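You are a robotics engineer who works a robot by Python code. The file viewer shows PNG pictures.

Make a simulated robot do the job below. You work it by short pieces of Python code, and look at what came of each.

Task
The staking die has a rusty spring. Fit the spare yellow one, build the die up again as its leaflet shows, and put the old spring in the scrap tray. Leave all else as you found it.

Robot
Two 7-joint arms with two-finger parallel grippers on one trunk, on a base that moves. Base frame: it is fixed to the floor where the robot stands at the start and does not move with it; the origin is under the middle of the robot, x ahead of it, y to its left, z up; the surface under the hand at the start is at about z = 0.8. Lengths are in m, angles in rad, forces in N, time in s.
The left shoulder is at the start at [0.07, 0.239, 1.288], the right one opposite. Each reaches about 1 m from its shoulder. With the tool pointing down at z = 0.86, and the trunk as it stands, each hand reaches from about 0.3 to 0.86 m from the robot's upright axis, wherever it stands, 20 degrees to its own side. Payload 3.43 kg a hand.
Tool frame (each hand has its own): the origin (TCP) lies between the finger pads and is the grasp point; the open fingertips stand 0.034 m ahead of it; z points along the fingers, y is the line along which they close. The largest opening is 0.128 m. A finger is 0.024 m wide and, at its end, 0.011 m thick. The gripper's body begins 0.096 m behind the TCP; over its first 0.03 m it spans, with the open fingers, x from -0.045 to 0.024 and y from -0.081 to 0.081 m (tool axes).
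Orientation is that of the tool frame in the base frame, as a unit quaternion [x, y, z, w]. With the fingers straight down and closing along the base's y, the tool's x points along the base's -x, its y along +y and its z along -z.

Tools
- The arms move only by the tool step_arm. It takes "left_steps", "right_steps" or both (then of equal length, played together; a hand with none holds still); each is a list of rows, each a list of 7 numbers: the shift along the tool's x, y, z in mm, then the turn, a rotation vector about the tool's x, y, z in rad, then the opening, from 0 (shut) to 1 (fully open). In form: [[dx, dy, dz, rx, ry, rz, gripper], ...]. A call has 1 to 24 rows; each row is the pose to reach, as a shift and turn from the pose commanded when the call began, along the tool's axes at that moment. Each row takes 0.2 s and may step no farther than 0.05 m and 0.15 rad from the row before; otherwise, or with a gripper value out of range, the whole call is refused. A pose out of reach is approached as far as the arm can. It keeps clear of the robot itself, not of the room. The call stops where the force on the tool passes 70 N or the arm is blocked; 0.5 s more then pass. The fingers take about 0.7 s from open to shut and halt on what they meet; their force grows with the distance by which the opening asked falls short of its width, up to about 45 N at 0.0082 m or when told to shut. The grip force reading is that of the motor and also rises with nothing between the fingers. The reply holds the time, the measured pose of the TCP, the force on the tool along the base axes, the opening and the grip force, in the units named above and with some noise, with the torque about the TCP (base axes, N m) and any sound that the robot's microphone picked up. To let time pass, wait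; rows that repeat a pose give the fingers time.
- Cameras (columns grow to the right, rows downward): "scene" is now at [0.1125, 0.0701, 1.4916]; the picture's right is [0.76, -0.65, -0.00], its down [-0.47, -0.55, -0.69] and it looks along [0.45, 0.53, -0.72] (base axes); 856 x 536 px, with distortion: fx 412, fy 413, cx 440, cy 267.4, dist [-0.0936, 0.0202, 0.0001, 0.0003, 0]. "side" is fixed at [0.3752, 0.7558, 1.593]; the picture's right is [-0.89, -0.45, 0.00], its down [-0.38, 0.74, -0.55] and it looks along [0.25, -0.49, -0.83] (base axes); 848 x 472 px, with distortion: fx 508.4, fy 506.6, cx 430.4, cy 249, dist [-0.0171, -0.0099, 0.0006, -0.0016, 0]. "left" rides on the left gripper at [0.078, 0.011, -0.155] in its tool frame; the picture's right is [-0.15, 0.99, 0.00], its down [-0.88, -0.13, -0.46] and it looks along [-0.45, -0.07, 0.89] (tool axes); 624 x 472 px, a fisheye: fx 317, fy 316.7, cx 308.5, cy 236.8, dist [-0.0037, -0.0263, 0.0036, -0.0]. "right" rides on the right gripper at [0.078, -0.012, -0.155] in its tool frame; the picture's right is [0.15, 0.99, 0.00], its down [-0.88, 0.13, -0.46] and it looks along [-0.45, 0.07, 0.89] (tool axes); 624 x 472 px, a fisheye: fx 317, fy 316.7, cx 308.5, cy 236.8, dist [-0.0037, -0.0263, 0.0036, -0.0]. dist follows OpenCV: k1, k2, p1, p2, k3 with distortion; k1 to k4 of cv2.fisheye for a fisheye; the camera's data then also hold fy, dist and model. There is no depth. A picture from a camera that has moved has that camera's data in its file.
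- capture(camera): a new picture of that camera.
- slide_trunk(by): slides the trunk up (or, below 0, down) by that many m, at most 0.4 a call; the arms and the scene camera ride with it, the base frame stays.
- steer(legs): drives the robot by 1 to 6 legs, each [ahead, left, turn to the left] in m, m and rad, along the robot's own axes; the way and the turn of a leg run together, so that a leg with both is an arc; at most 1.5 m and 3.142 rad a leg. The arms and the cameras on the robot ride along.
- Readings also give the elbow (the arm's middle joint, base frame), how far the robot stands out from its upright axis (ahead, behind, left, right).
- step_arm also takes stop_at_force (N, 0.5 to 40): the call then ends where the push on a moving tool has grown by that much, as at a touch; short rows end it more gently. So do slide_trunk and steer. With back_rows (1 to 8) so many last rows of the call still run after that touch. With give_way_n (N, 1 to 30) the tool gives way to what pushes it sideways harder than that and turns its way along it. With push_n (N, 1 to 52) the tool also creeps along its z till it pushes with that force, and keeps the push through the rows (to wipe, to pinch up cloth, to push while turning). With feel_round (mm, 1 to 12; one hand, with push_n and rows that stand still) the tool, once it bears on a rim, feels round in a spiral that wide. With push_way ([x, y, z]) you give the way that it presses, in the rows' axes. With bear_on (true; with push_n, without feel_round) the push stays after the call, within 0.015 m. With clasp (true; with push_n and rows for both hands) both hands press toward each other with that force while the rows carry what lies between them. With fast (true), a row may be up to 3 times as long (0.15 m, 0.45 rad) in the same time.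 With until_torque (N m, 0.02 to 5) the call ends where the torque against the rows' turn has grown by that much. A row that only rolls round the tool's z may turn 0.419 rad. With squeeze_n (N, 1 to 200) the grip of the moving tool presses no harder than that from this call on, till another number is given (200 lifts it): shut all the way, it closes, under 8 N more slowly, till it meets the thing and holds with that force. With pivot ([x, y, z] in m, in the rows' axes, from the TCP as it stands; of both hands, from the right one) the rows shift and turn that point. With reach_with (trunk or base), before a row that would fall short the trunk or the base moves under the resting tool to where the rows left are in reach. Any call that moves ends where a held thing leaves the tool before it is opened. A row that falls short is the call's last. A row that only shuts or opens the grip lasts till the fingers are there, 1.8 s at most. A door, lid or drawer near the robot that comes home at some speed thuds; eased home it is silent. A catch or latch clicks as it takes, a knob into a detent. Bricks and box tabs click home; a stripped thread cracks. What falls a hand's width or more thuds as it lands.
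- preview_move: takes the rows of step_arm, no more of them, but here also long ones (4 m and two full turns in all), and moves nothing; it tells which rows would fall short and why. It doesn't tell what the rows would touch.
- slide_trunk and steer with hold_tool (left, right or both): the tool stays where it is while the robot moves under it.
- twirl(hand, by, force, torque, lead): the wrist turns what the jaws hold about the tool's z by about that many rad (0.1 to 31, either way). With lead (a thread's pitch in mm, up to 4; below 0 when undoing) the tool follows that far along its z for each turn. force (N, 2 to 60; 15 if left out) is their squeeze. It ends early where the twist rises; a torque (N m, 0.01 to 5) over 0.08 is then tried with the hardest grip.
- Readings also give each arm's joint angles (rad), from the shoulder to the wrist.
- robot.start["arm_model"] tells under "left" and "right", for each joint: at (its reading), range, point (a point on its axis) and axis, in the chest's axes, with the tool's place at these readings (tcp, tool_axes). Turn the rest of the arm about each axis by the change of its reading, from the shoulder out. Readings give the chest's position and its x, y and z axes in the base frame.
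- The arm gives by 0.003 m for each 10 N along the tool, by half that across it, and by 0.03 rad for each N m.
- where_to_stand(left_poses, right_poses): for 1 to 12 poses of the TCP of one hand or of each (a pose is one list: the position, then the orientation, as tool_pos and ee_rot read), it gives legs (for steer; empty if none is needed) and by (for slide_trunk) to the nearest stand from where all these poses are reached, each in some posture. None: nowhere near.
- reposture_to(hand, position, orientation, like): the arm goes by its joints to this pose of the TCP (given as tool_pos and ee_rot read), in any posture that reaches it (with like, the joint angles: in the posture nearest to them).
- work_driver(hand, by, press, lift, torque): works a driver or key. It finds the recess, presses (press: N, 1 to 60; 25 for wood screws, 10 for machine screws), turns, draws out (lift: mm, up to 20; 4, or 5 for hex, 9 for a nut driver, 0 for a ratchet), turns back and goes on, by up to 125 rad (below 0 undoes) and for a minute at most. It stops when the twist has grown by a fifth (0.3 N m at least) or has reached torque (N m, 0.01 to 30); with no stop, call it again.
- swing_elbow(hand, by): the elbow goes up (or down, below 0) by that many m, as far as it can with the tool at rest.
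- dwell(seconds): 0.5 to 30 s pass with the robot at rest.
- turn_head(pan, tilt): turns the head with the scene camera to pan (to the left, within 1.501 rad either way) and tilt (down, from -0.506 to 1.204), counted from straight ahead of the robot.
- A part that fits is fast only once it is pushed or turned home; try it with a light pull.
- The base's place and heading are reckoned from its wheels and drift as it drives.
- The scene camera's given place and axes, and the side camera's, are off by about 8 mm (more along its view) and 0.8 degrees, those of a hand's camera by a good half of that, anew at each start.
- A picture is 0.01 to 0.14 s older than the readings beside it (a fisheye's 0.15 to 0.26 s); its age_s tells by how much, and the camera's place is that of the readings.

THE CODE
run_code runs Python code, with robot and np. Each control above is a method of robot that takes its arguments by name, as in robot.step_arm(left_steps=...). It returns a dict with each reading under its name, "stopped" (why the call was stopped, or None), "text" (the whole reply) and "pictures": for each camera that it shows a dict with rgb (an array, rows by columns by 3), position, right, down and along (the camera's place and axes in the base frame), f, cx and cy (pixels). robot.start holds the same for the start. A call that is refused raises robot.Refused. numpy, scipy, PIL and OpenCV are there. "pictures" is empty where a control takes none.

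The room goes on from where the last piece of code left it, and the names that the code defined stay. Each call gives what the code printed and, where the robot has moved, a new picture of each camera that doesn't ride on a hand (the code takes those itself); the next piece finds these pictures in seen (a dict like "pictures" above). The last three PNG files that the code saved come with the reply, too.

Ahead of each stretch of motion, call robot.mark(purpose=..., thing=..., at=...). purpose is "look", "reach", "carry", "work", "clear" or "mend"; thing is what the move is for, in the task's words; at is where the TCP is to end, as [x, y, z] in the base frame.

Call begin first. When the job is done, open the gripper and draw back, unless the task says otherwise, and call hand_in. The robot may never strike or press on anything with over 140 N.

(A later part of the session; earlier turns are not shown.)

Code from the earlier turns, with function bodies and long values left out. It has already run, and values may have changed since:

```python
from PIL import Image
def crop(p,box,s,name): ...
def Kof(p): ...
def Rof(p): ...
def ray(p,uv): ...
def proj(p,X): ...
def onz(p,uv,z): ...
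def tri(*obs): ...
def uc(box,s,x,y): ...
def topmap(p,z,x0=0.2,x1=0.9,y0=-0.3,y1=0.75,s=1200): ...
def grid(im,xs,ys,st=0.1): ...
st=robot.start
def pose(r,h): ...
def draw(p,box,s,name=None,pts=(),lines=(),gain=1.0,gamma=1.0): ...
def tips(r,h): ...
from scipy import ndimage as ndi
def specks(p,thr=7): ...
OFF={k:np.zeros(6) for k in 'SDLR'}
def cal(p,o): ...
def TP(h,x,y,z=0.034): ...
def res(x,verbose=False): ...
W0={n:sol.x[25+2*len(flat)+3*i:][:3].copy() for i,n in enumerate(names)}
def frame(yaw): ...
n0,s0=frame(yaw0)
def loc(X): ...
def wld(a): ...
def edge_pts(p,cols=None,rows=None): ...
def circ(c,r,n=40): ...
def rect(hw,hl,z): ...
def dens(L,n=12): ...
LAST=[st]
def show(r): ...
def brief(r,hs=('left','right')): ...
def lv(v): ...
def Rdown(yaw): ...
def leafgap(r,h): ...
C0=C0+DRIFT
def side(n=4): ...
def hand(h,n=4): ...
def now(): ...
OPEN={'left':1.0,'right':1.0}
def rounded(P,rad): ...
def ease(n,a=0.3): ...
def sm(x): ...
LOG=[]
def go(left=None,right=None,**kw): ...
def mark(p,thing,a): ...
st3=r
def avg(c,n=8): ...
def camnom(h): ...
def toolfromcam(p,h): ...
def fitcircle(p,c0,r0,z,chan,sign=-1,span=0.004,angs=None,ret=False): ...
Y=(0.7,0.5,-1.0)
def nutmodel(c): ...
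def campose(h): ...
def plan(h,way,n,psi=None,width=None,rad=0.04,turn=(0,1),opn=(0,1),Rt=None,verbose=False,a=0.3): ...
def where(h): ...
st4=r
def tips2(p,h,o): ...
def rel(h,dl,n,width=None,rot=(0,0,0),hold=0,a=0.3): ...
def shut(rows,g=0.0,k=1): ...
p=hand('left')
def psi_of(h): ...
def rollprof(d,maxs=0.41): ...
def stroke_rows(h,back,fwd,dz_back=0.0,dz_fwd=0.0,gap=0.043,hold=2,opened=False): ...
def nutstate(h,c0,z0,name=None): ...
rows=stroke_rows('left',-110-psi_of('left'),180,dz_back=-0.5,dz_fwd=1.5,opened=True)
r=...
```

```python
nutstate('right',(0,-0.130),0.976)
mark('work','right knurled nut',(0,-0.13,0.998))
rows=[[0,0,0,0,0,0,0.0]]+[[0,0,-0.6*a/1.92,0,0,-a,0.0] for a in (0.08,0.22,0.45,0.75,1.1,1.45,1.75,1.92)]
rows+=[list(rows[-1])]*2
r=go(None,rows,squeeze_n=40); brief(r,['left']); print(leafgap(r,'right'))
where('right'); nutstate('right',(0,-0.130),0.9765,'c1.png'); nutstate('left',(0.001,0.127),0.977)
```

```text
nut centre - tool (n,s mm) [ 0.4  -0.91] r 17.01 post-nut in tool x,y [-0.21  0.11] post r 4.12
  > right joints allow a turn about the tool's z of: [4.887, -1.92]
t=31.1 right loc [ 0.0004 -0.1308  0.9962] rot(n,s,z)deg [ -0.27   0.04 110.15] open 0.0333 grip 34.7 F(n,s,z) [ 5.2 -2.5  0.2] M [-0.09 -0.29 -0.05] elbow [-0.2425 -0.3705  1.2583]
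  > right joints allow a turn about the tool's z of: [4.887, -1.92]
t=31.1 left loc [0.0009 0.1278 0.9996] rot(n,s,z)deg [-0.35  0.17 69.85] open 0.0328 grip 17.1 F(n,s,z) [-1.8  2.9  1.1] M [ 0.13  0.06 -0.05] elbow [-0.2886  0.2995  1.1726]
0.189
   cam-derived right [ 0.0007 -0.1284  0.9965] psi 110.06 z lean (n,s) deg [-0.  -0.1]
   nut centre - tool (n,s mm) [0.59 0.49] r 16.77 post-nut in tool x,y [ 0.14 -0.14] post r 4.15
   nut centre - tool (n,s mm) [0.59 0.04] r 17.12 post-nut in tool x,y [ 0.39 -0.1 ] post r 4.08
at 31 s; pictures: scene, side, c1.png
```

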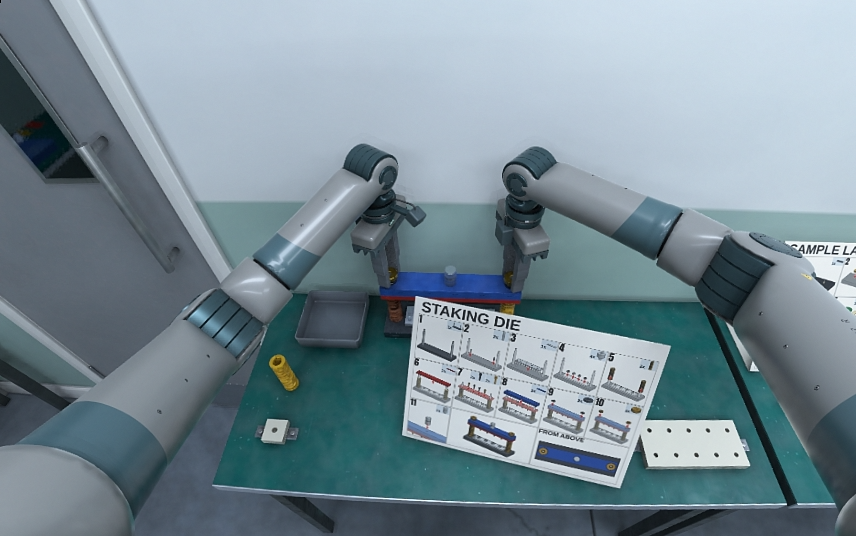

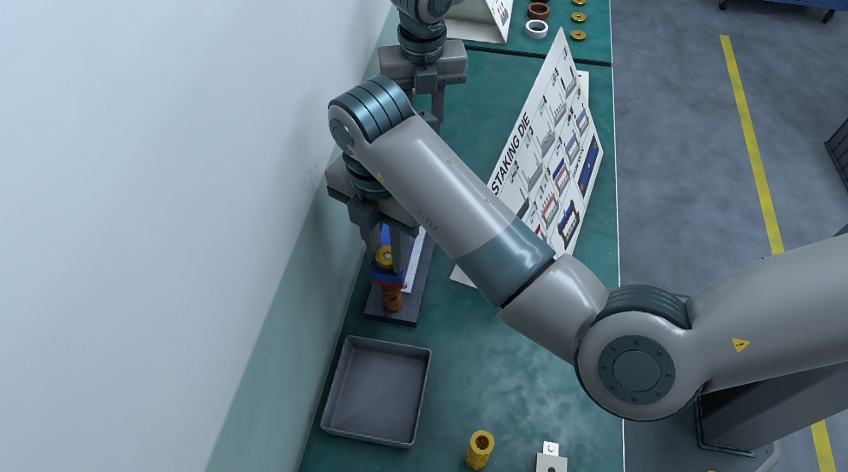

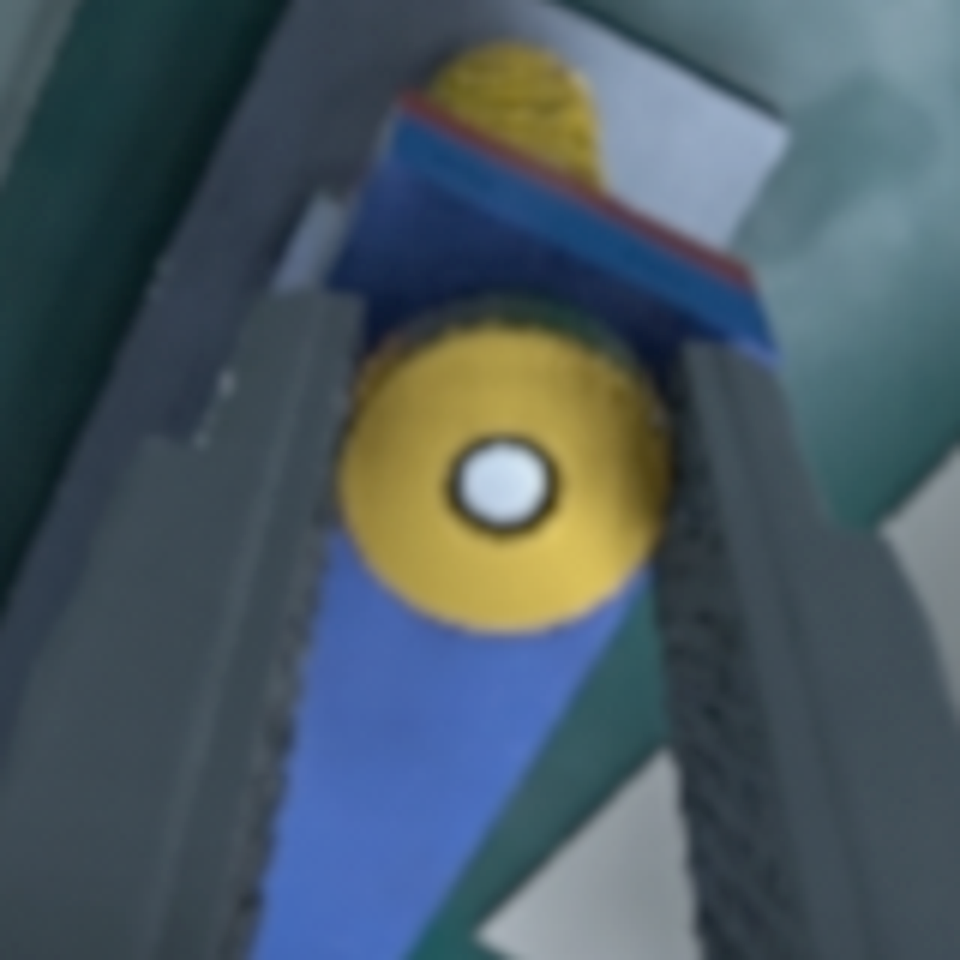

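```python
def stroke(h,back,fwd,db=(0,0,0),dz_fwd=0.0,gap=0.043,hold=2,opened=False):
    """back,fwd: changes of psi in deg; db: local shift (mm) during the way back; dz_fwd: rise (mm) in the stroke"""
    t,R=campose(h); v=R.T@(wld(np.array(db)*[1,1,0])-C0); v[2]=-db[2]
    g=gap/0.128; rows=[]; b=-np.radians(back); f=-np.radians(fwd)
    if not opened: rows.append([0,0,0,0,0,0,g])
    for a in rollprof(b): rows.append([*map(float,v*a/b),0,0,float(a),g])
    rows.append([*map(float,v),0,0,float(b),0.0])
    for a in rollprof(f): rows.append([float(v[0]),float(v[1]),float(v[2]-dz_fwd*a/f),0,0,float(b+a),0.0])
    rows+=[list(rows[-1])]*hold
    return rows
mark('work','knurled nuts of the staking die',(0.001,0.127,1.002))
r=go(stroke('left',-180,180,(0,0.2,-1.0),2.0),stroke('right',-180,180,(0.4,-0.2,0),2.0),squeeze_n=20)
where('left');where('right');print(leafgap(r,'right'))
a=nutstate('left',(0.001,0.128),0.978); b=nutstate('right',(0,-0.129),0.9775)
Image.fromarray(np.hstack([draw(a,(240,160,380,290),6),draw(b,(260,160,400,290),6)])).save('c1.png')
```

```text
> left joints allow a turn about the tool's z of: [5.061, -1.745]
  > right joints allow a turn about the tool's z of: [4.887, -1.92]
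t=37.8 left loc [0.0006 0.1263 0.9984] rot(n,s,z)deg [-0.31  0.41 69.85] open 0.0328 grip 16.3 F(n,s,z) [-4.1 -2.  -3.3] M [-0.07 -0.01 -0.03] elbow [-0.2881  0.3043  1.1771]
t=37.8 right loc [ 0.0003 -0.1308  0.9973] rot(n,s,z)deg [ -0.11   0.15 110.05] open 0.0334 grip 17.1 F(n,s,z) [ 3.8 -1.  -0.8] M [-0.01 -0.03 -0.05] elbow [-0.2458 -0.3709  1.2588]
   cam-derived left [0.0023 0.1271 0.9977] psi 69.73 z lean (n,s) deg [-0.17 -0.37]
   cam-derived right [ 0.0006 -0.13    0.9981] psi 110.0 z lean (n,s) deg [ 0.04 -0.08]
0.189
   nut centre - tool (n,s mm) [ 0.09 -0.42] r 16.86 post-nut in tool x,y [ 0.68 -0.11] post r 4.08
   nut centre - tool (n,s mm) [0.78 0.29] r 16.76 post-nut in tool x,y [ 0.42 -0.07] post r 4.15
at 38 s; pictures: scene, side, c1.png
```

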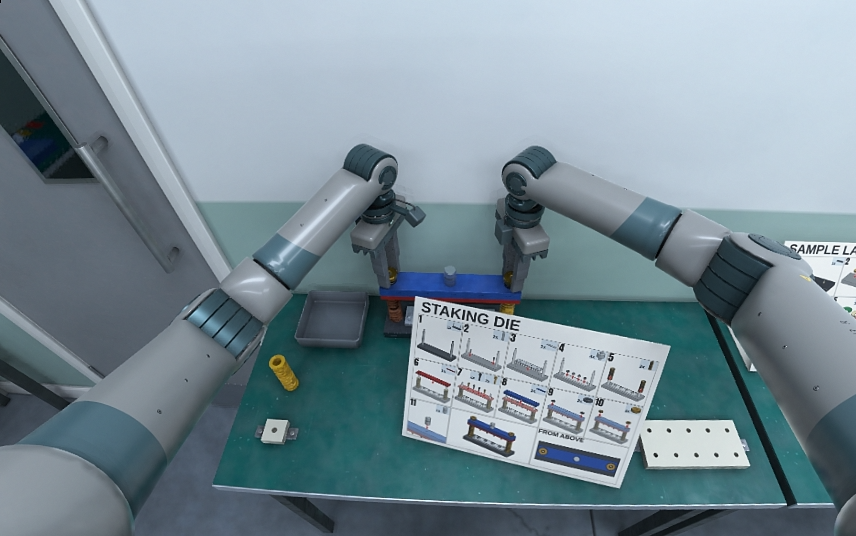

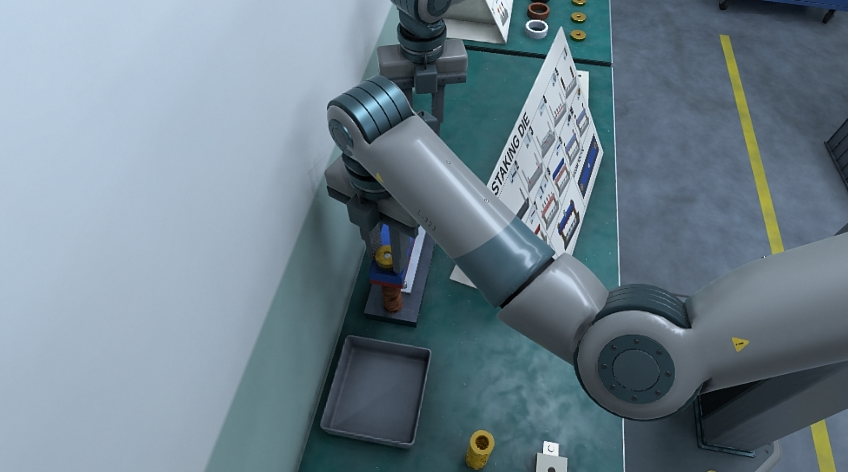

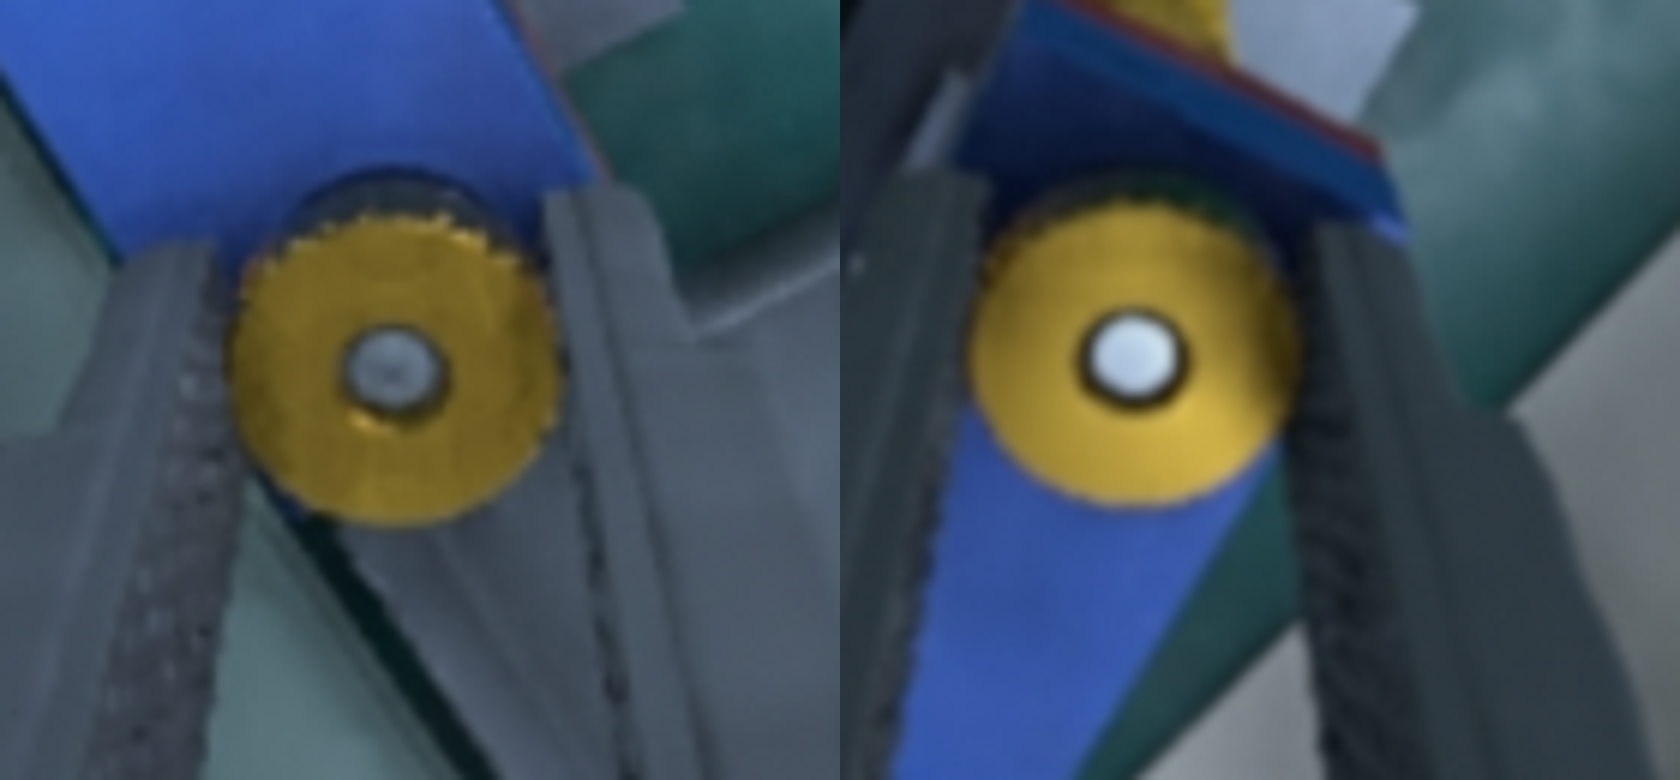

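```python
def postdepth(h,c0,z0):
    p=hand(h,3); t,R=campose(h)
    o=fitcircle(p,c0,.017,z0,Y); c=o[0]
    ex=lv(R[:,0]); a0=np.degrees(np.arctan2(-ex[1],-ex[0]))
    im=p['rgb'][...,2].astype(np.float32); es=[]
    for dy in (-0.001,0,0.001):
        rr=np.linspace(-0.006,0.0075,136); P_=c+rr[:,None]*(-ex*[1,1,0])+dy*lv(R[:,1])*[1,1,0]
        uv=proj(p,wld(P_)); v=ndi.map_coordinates(im,[uv[:,1],uv[:,0]],order=1)
        g=-ndi.gaussian_filter1d(v,3,order=1); w=np.clip(g-0.6*g.max(),0,None); es.append(w@rr/w.sum())
    return (4.1-np.mean(es)*1000)/0.45,(c-loc(t))[:2]*1000,p
RISE={'left':2.0,'right':1.2}; CEN={'left':(0.0015,0.1275),'right':(0.0005,-0.1295)}
DEP={h:postdepth(h,CEN[h],0.976+RISE[h]/1000)[0] for h in RISE}; print(DEP)
def dual(hs=('left','right'),over=2.5):
    rows={}
    for h in hs:
        F=lv(now()[h+'_ft_force']); z=loc(campose(h)[0])[2]
        zc=z+0.0003*max(0,-F[2])*0.5
        db=np.r_[np.clip(F[:2]*0.06,-.4,.4),np.clip((0.9962+RISE[h]/1000-zc)*1000*0.7-0.4,-2.5,1)]
        rows[h]=stroke(h,-180,180,db,over)
    r=go(rows.get('left'),rows.get('right'))
    out={}
    for h in hs:
        RISE[h]+=0.75
        d,off,p=postdepth(h,CEN[h],0.976+RISE[h]/1000); out[h]=(d-DEP[h],p); print('    ',h,'depth',round(d,2),'step',round(d-DEP[h],2),'rise',RISE[h],'off',np.round(off,2)); DEP[h]=d
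    return r,out
for i in range(4):
    r,out=dual()
    if r['stopped'] or any(v[0]>1.4 for v in out.values()) or leafgap(r,'right')<0.12: break
Image.fromarray(np.hstack([draw(out['left'][1],(240,160,380,290),6),draw(out['right'][1],(260,160,400,290),6)])).save('c1.png')
```

```text
{'left': np.float64(1.930379587324068), 'right': np.float64(1.0178103292091931)}
  > left joints allow a turn about the tool's z of: [5.061, -1.745]
  > right joints allow a turn about the tool's z of: [4.887, -1.92]
t=44.7 left loc [0.0011 0.1269 0.9988] rot(n,s,z)deg [-0.1   0.14 69.93] open 0.0328 grip 16.6 F(n,s,z) [-2.   0.7 -8. ] M [ 0.    0.07 -0.07] elbow [-0.2922  0.3011  1.1724]
t=44.7 right loc [ 0.0014 -0.1274  0.9991] rot(n,s,z)deg [ -0.21   0.44 110.15] open 0.0334 grip 16.9 F(n,s,z) [ 0.7  1.7 -1.6] M [-0.02 -0.05 -0.05] elbow [-0.2429 -0.372   1.2564]
     left depth 2.62 step 0.69 rise 2.75 off [ 0.5  -0.04]
     right depth 1.8 step 0.79 rise 1.95 off [ 0.92 -0.5 ]
  > left joints allow a turn about the tool's z of: [5.061, -1.745]
  > right joints allow a turn about the tool's z of: [4.887, -1.92]
t=51.3 left loc [0.0015 0.128  1.0021] rot(n,s,z)deg [-0.14 -0.1  70.41] open 0.033 grip 16.8 F(n,s,z) [ 0.9  2.5 -0.5] M [ 0.09 -0.02 -0.04] elbow [-0.2897  0.3006  1.1737]
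t=51.3 right loc [ 0.0015 -0.128   0.9995] rot(n,s,z)deg [ -0.27   0.04 110.15] open 0.0334 grip 17.6 F(n,s,z) [ 3.1 -0.9 -5. ] M [-0.01 -0.12 -0.05] elbow [-0.2445 -0.3735  1.2569]
     left depth 3.95 step 1.33 rise 3.5 off [ 0.38 -0.81]
     right depth 2.67 step 0.87 rise 2.7 off [ 0.86 -0.07]
  > left joints allow a turn about the tool's z of: [5.061, -1.745]
  > right joints allow a turn about the tool's z of: [4.887, -1.92]
t=58.1 left loc [0.0016 0.1261 1.0011] rot(n,s,z)deg [-0.09  0.26 69.93] open 0.0329 grip 17.0 F(n,s,z) [-2.7 -0.3 -4.1] M [ 0.02 -0.04 -0.03] elbow [-0.2893  0.3012  1.1721]
t=58.1 right loc [ 0.0013 -0.1305  1.0012] rot(n,s,z)deg [ -0.23   0.3  110.26] open 0.0334 grip 17.3 F(n,s,z) [ 1.1 -2.7 -1.4] M [-0.   -0.12 -0.05] elbow [-0.2422 -0.3727  1.2582]
     left depth 4.24 step 0.29 rise 4.25 off [ 0.53 -0.2 ]
     right depth 3.18 step 0.51 rise 3.45 off [0.12 1.14]
  > left joints allow a turn about the tool's z of: [5.061, -1.745]
  > right joints allow a turn about the tool's z of: [4.887, -1.92]
t=64.3 left loc [0.0017 0.1266 1.0014] rot(n,s,z)deg [-0.22  0.16 70.09] open 0.0326 grip 17.4 F(n,s,z) [-4.4 -0.9 -4.1] M [-0.01 -0.02 -0.03] elbow [-0.289   0.3013  1.1755]
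t=64.3 right loc [-0.0003 -0.1271  0.9996] rot(n,s,z)deg [ -0.11   0.15 110.41] open 0.0334 grip 17.3 F(n,s,z) [ 3.9  0.  -2.9] M [-0.02 -0.13 -0.03] elbow [-0.2423 -0.3696  1.2582]
     left depth 4.99 step 0.75 rise 5.0 off [ 0.49 -0.48]
     right depth 4.07 step 0.89 rise 4.2 off [ 0.99 -0.54]
at 64 s; pictures: scene, side, c1.png
```

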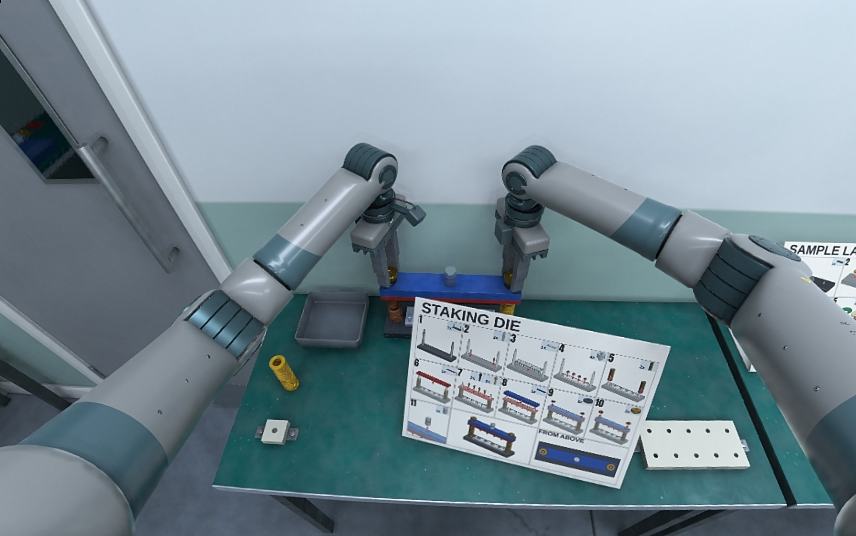

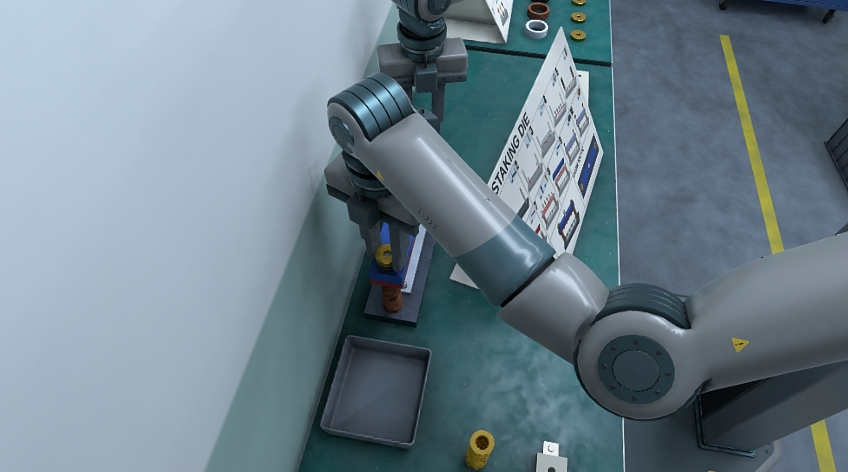

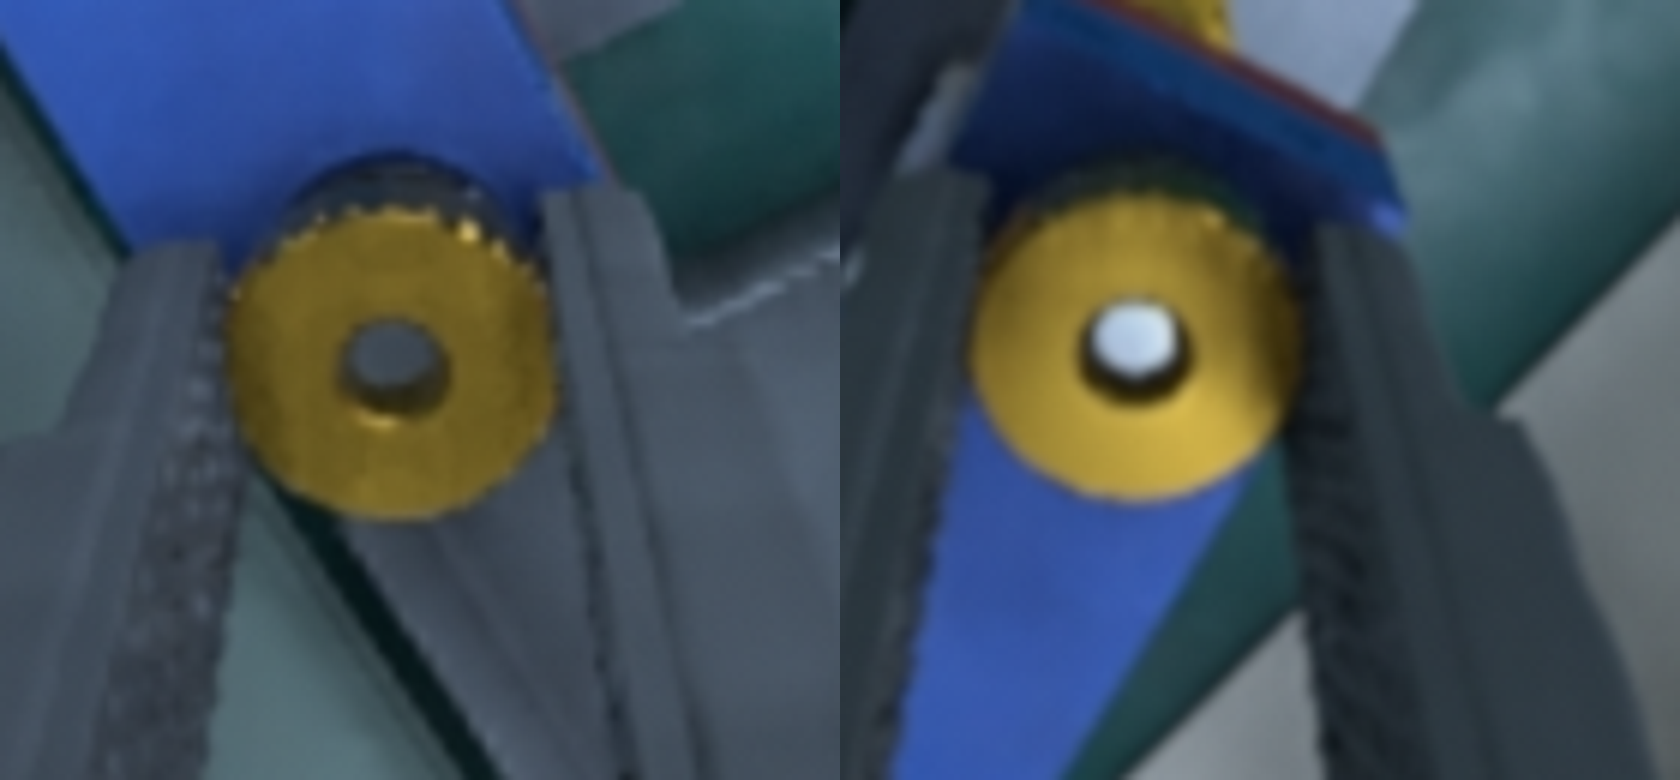

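```python
def brief(r,hs=('left','right')):
    LAST[0]=r
    if r.get('stopped'): print('STOPPED:',r['stopped'])
    std=('clock','left_','right_','trunk','robot x','stands out','chest','head pan','left joints allow','right joints allow')
    for l in r['text'].split('\n'):
        if l.strip() and not l.startswith(std): print('  >',l)
    for h in hs:
        t,R=pose(r,h); psi=np.degrees(np.arctan2(-R[:,0]@s0,-R[:,0]@n0))
        print(f"t={r['clock']} {h}",loc(t),'psi',round(psi,2),'lean',np.round(np.degrees([R[:,2]@n0,R[:,2]@s0]),2),'open',r[h+'_opening'],'grip',r[h+'_finger_force'],'F',np.round(lv(r[h+'_ft_force']),1),'M',np.round(lv(r[h+'_moment']),2),'elb',np.round(loc(r[h+'_elbow']),3))
    return r
def isfree(r,h): return (DEP[h]-RISE[h]>1.1) or (r[h+'_ft_force'][2]>-1.8 and abs(r[h+'_moment'][2])<0.02)
for i in range(6):
    r,out=dual()
    if r['stopped'] or any(isfree(r,h) for h in RISE) or leafgap(r,'right')<0.12: break
Image.fromarray(np.hstack([draw(out['left'][1],(240,160,380,290),6,gamma=.7),draw(out['right'][1],(260,160,400,290),6,gamma=.7)])).save('c1.png')
```

```text
t=71.1 left [0.0015 0.1263 1.0019] psi 69.85 lean [ 0.05 -0.1 ] open 0.0325 grip 16.7 F [ 1.2 -0.9 -3.7] M [-0.01 -0.03 -0.03] elb [-0.289  0.301  1.176]
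t=71.1 right [-0.0006 -0.1286  1.0023] psi 110.15 lean [-0.24 -0.09] open 0.0334 grip 17.1 F [-3.2  0.4 -4.2] M [ 0.03 -0.07 -0.01] elb [-0.242 -0.37   1.256]
     left depth 5.99 step 1.0 rise 5.75 off [ 0.65 -0.05]
     right depth 4.61 step 0.54 rise 4.95 off [ 0.69 -0.24]
t=77.4 left [0.0013 0.1285 1.0032] psi 69.93 lean [-0.1  -0.05] open 0.0325 grip 17.8 F [-1.3  2.  -1.4] M [ 0.07  0.02 -0.03] elb [-0.285  0.301  1.175]
t=77.4 right [-0.0006 -0.1287  1.0027] psi 110.0 lean [ 0.01 -0.16] open 0.0334 grip 16.9 F [ 2.1 -0.7  0. ] M [ 0.05 -0.04 -0.04] elb [-0.24  -0.37   1.258]
     left depth 5.38 step -0.61 rise 6.5 off [ 0.08 -0.85]
     right depth 5.32 step 0.71 rise 5.7 off [ 0.69 -0.2 ]
t=83.5 left [0.0009 0.1272 1.0049] psi 69.93 lean [ 0.   -0.51] open 0.0325 grip 17.9 F [-1.4 -1.6 -0.8] M [-0.05  0.02  0.02] elb [-0.288  0.302  1.176]
t=83.5 right [ 0.0005 -0.1297  1.0055] psi 109.9 lean [-0.16 -0.17] open 0.0334 grip 17.3 F [ 1.5  0.3 -2.3] M [-0.02 -0.02 -0.02] elb [-0.238 -0.37   1.262]
     left depth 9.34 step 3.95 rise 7.25 off [1.04 0.89]
     right depth 6.54 step 1.22 rise 6.45 off [0.49 0.19]
at 83 s; pictures: scene, side, c1.png
```

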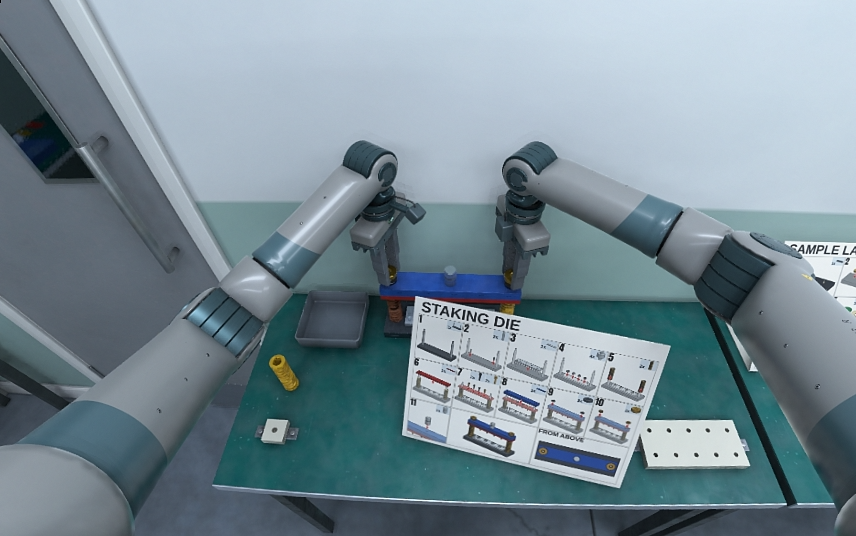

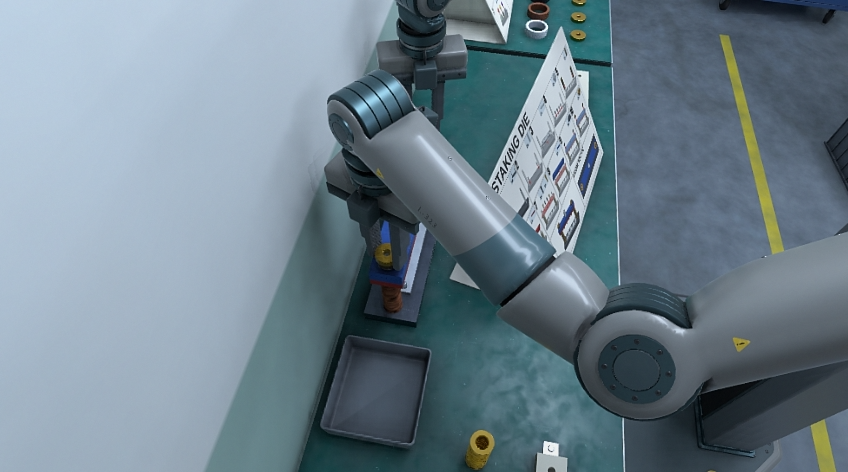

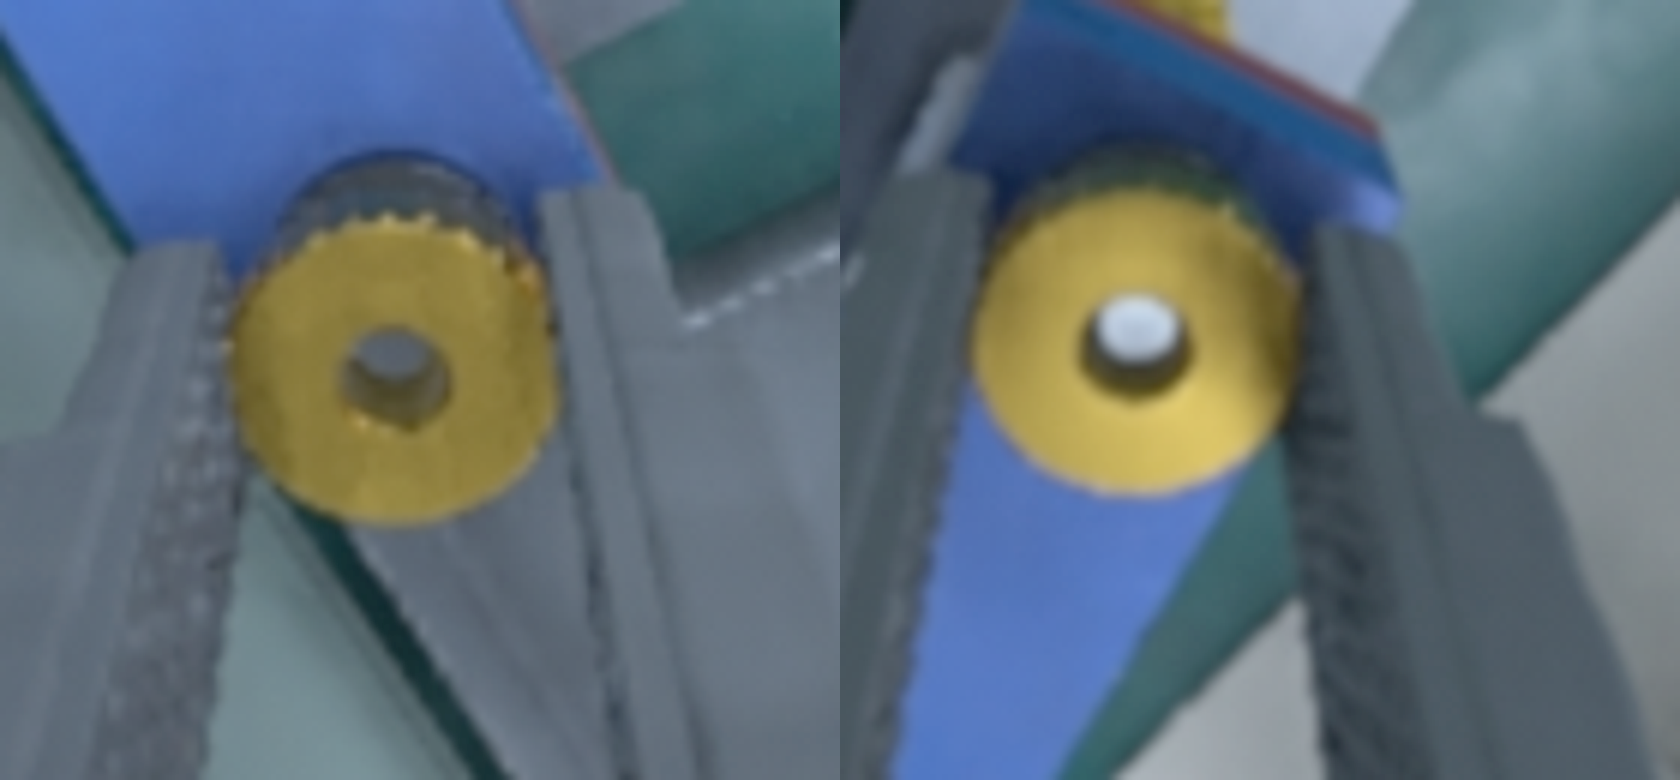

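```python
mark('work','right knurled nut',(0.0005,-0.1297,1.008))
r,out=dual(('right',),over=3.0)
print(isfree(r,'right'))
NUTPOSE={h:(campose(h),pose(r,h),hand(h,4)) for h in ('left','right')}
mark('work','knurled nuts of the staking die',(0.001,0.127,1.022))
r=go(rel('left',(0,0,0.017),4,hold=2),rel('right',(0,0,0.015),4,hold=2),stop_at_force=7)
where('left');where('right')
a=hand('left');b=hand('right')
Image.fromarray(np.hstack([draw(a,(240,130,380,290),6,gamma=.7),draw(b,(260,130,400,290),6,gamma=.7)])).save('c1.png')
```

```text
t=89.8 right [ 0.0004 -0.1297  1.0056] psi 110.15 lean [-0.4 -0.1] open 0.0334 grip 16.8 F [ 0.9  0.5 -1.5] M [ 0.04 -0.    0.04] elb [-0.242 -0.371  1.259]
     right depth 6.96 step 0.43 rise 7.2 off [ 0.74 -0.49]
False
t=91.2 left [0.0012 0.1266 1.0218] psi 69.93 lean [ 0.11 -0.46] open 0.0325 grip 16.8 F [-0.2 -0.1 -0.9] M [ 0.01 -0.    0.03] elb [-0.284  0.303  1.182]
t=91.2 right [ 0.0011 -0.1292  1.0203] psi 110.15 lean [-0.4 -0.1] open 0.0334 grip 16.6 F [ 0.6  0.6 -1.1] M [ 0.01 -0.    0.  ] elb [-0.239 -0.375  1.266]
   cam-derived left [0.0014 0.1273 1.0223] psi 69.97 z lean (n,s) deg [ 0.15 -0.18]
   cam-derived right [ 0.0008 -0.129   1.0205] psi 110.0 z lean (n,s) deg [-0.44 -0.01]
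at 91 s; pictures: scene, side, c1.png
```

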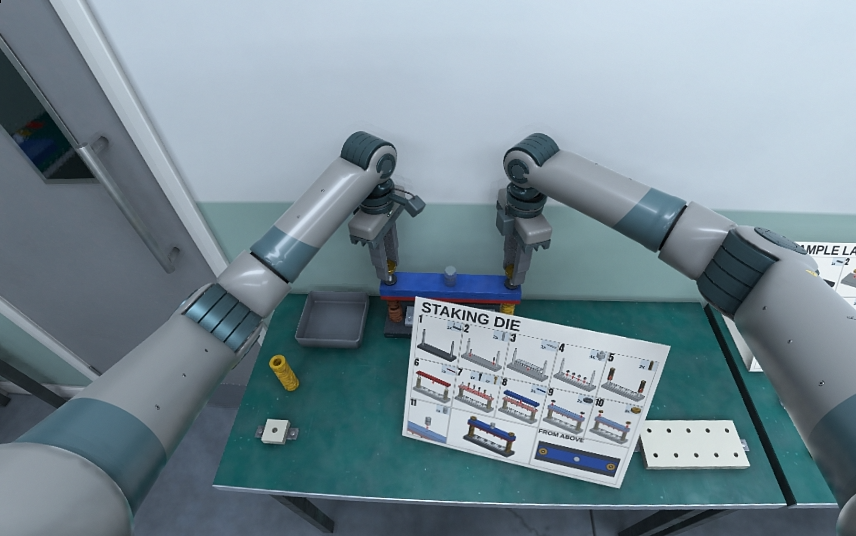

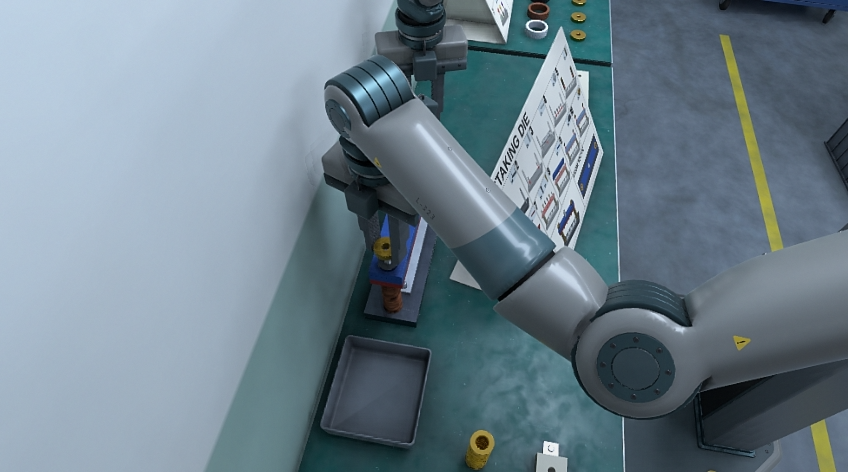

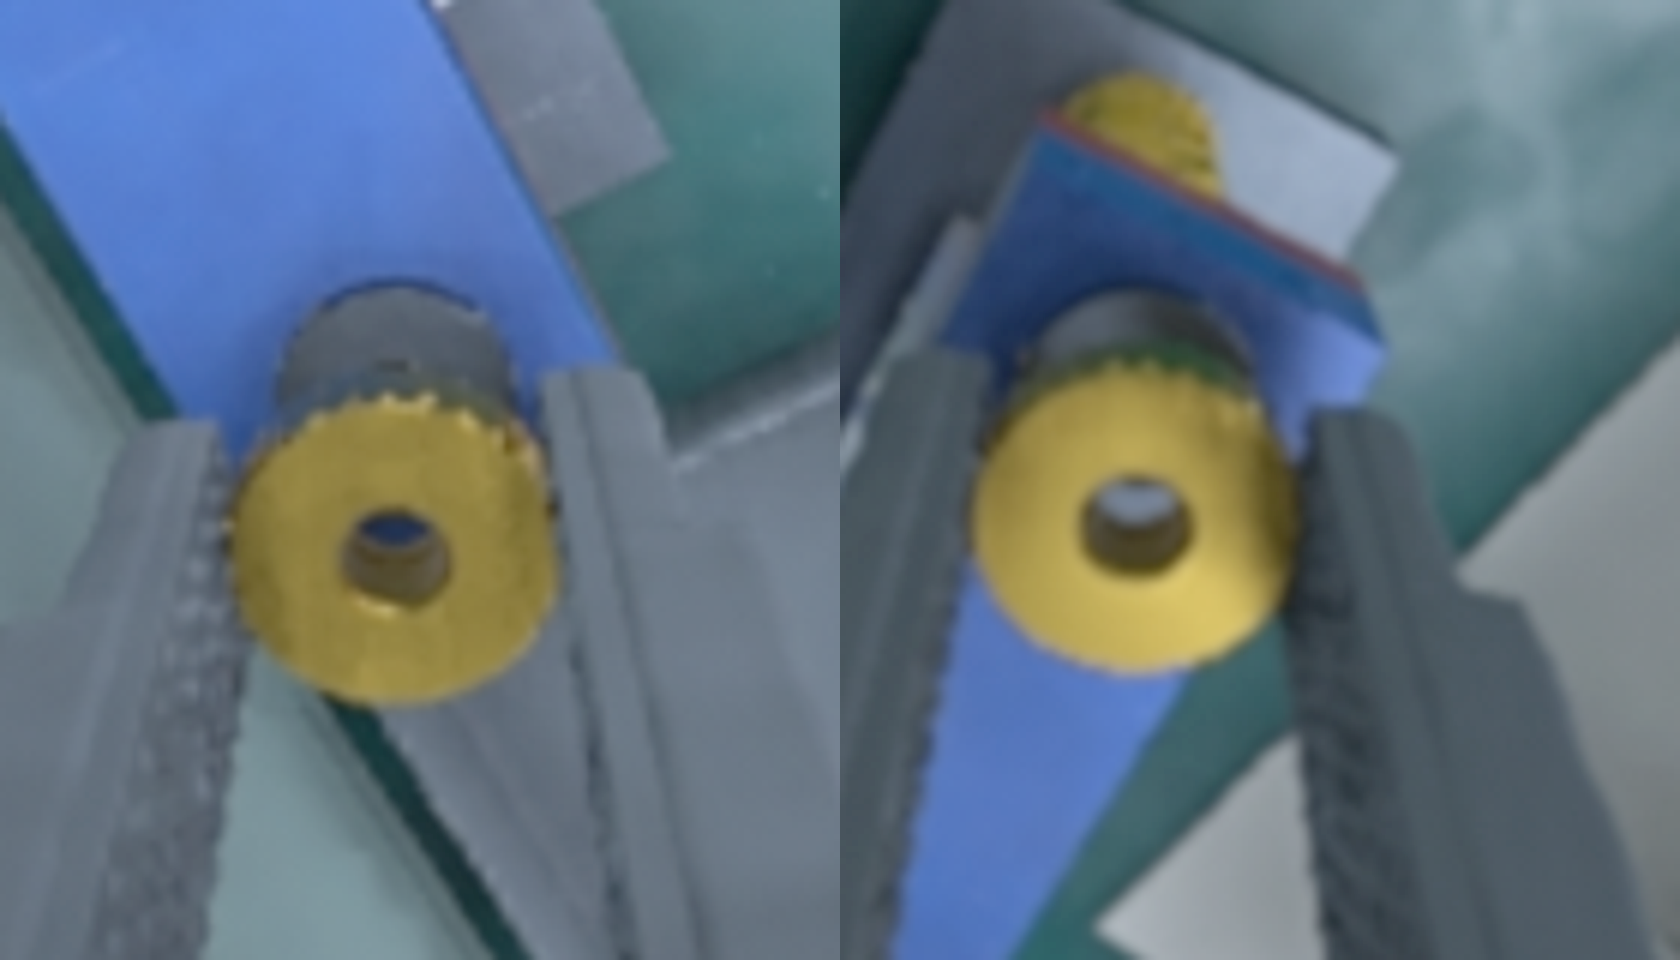

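```python
def shoulder(r,h):
    return np.array(r['chest position'])+np.array(r['chest axes']).T@np.array(st['arm_model'][h]['point'][1])
def droop(r,h):
    S_=shoulder(r,h); t,R=pose(r,h); Wp=t-0.236*R[:,2]; E=np.array(r[h+'_elbow'])
    u=(Wp-S_)/np.linalg.norm(Wp-S_); v=E-S_-u*((E-S_)@u); side_=np.cross([0,0,1],u); side_/=np.linalg.norm(side_); up=np.cross(u,side_)
    return np.degrees(np.arctan2(-v@up,abs(v@side_))),np.linalg.norm(E-S_),np.linalg.norm(E-Wp)
for q in (st3,st4,LOG[4],now()): print(np.round(droop(q,'right'),3),np.round(droop(q,'left'),3))
def predgap(h,a,dr):
    S_=shoulder(now(),h); Wp=wld(a)+[0,0,.236]; D_=np.linalg.norm(Wp-S_); u=(Wp-S_)/D_
    l1,l2=0.43,0.338; x=(l1*l1-l2*l2+D_*D_)/(2*D_); rho=np.sqrt(max(l1*l1-x*x,0))
    side_=np.cross([0,0,1],u); side_/=np.linalg.norm(side_); up=np.cross(u,side_); side_*=(1 if h=='left' else -1)
    E=S_+u*x+rho*(side_*np.cos(np.radians(dr))-up*np.sin(np.radians(dr)))
    A=np.vstack([np.linspace(E,Wp,40),np.linspace(S_,E,40)]); B=np.linspace(W0['leafTL'],W0['leafTR'],60)
    return round(float(np.min(np.linalg.norm(A[:,None]-B[None],axis=2))),3)
for a in [(-0.01,-0.245,.837),(-0.01,-0.35,.837),(-0.03,-0.40,.837),(-0.05,-0.44,.837),(-0.02,-0.3,.95),(-0.03,-0.38,.92),(0,0,.948)]:
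    print(a,[predgap('right',a,d) for d in (0,20,35,50)])
for a in [(-0.15,0.19,.837),(0,0.128,.9)]: print(a,[predgap('left',a,d) for d in (0,20,35,50,70)])
```

```text
[30.335  0.425  0.342] [32.189  0.427  0.345]
[30.467  0.429  0.342] [32.929  0.429  0.343]
[16.78   0.425  0.342] [47.731  0.427  0.342]
[18.126  0.428  0.345] [47.039  0.427  0.342]
(-0.01, -0.245, 0.837) [0.103, 0.075, 0.054, 0.037]
(-0.01, -0.35, 0.837) [0.112, 0.087, 0.066, 0.045]
(-0.03, -0.4, 0.837) [0.124, 0.105, 0.087, 0.067]
(-0.05, -0.44, 0.837) [0.14, 0.125, 0.11, 0.093]
(-0.02, -0.3, 0.95) [0.182, 0.148, 0.12, 0.093]
(-0.03, -0.38, 0.92) [0.169, 0.145, 0.122, 0.097]
(0, 0, 0.948) [0.171, 0.154, 0.138, 0.123]
(-0.15, 0.19, 0.837) [0.138, 0.138, 0.138, 0.138, 0.138]
(0, 0.128, 0.9) [0.159, 0.155, 0.149, 0.14, 0.125]
at 91 s; pictures: none, as the robot has not moved
```

```python
NL=np.array([-0.15,0.185]); NR=np.array([-0.05,-0.44])
lrows=plan('left',[(0.0,0.129,1.034),(-0.07,0.175,1.034),(*NL,0.96),(*NL,0.848)],15,psi=0,rad=[0.01,0.05,0.06],turn=(0.05,0.7))
rrows=plan('right',[(0.0,-0.131,1.032),(-0.03,-0.30,1.032),(*NR,0.96),(*NR,0.850)],15,psi=95,rad=[0.01,0.07,0.06])
print(robot.preview_move(left_steps=lrows,right_steps=rrows)['text'])
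mark('carry','knurled nuts of the staking die',(*NL,0.837))
r=go(lrows,rrows); print(leafgap(r,'right'),leafgap(r,'left'),droop(r,'right'))
where('left');where('right')
a=hand('left');b=hand('right')
Image.fromarray(np.hstack([a['rgb'],b['rgb']])).save('c1.png')
D5=side(8); S5=cal(avg('scene',8),OFF['S'])
Image.fromarray(np.hstack([draw(D5,(360,115,450,300),6,gamma=.8)])).save('c2.png')
draw(S5,(370,255,540,345),8,'c3.png',gamma=.8)
```

```text
left len 0.302 max step mm 28.5 rad 0.177
right len 0.435 max step mm 41.1 rad 0.025
every row is in reach
Traceback (most recent call last):
  File "code28", line 7, in <module>
    r=go(lrows,rrows); print(leafgap(r,'right'),leafgap(r,'left'),droop(r,'right'))
  File "code14", line 45, in go
    r=robot.step_arm(**a,**kw); LOG.append(r)
Refused: row 4 steps farther than a row can; nothing moved
at 91 s; pictures: scene, side
```

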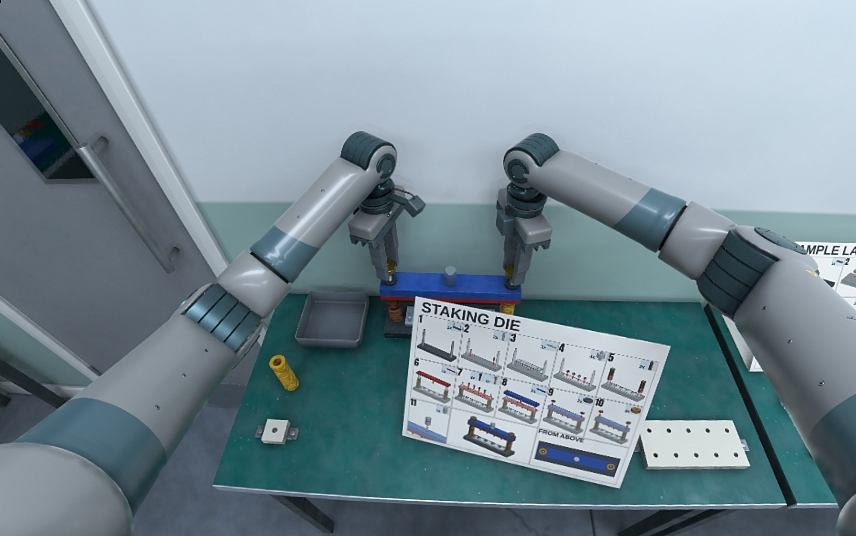

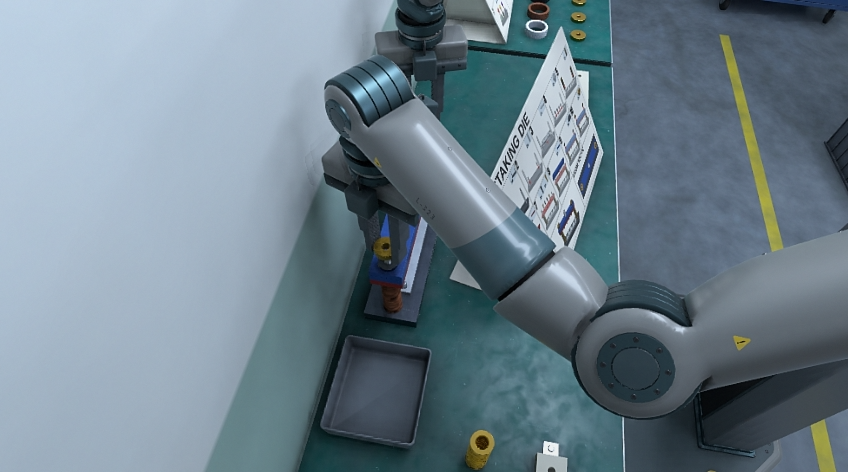

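```python
lrows=plan('left',[(0.0,0.129,1.034),(-0.07,0.175,1.034),(*NL,0.96),(*NL,0.848)],15,psi=0,rad=[0.01,0.05,0.06],turn=(0.02,0.87))
mark('carry','knurled nuts of the staking die',(*NL,0.837))
r=go(lrows,rrows); print(leafgap(r,'right'),leafgap(r,'left'),droop(r,'right'))
where('left');where('right')
a=hand('left');b=hand('right')
Image.fromarray(np.hstack([a['rgb'],b['rgb']])).save('c1.png')
D5=side(8); S5=cal(avg('scene',8),OFF['S'])
Image.fromarray(np.hstack([draw(D5,(360,115,450,300),6,gamma=.8)])).save('c2.png')
draw(S5,(370,255,540,345),8,'c3.png',gamma=.8)
```

```text
left len 0.302 max step mm 28.5 rad 0.136
t=95.2 left [-0.1507  0.1846  0.848 ] psi 0.11 lean [0.02 0.11] open 0.0325 grip 17.4 F [ 0.1 -0.6 -1.9] M [ 0.02  0.01 -0.01] elb [-0.379  0.431  1.145]
t=95.2 right [-0.051  -0.4406  0.8514] psi 95.09 lean [ 0.23 -0.1 ] open 0.0334 grip 16.8 F [ 0.4 -0.5 -0.7] M [-0.   -0.01 -0.02] elb [-0.36  -0.531  1.211]
0.141 0.134 (np.float64(6.975631087691539), np.float64(0.4253182480858451), np.float64(0.344009459992297))
   cam-derived left [-0.1494  0.1854  0.8505] psi 0.01 z lean (n,s) deg [0.06 0.06]
   cam-derived right [-0.0525 -0.441   0.8516] psi 95.25 z lean (n,s) deg [0.24 0.07]
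at 95 s; pictures: scene, side, c1.png, c2.png, c3.png
```

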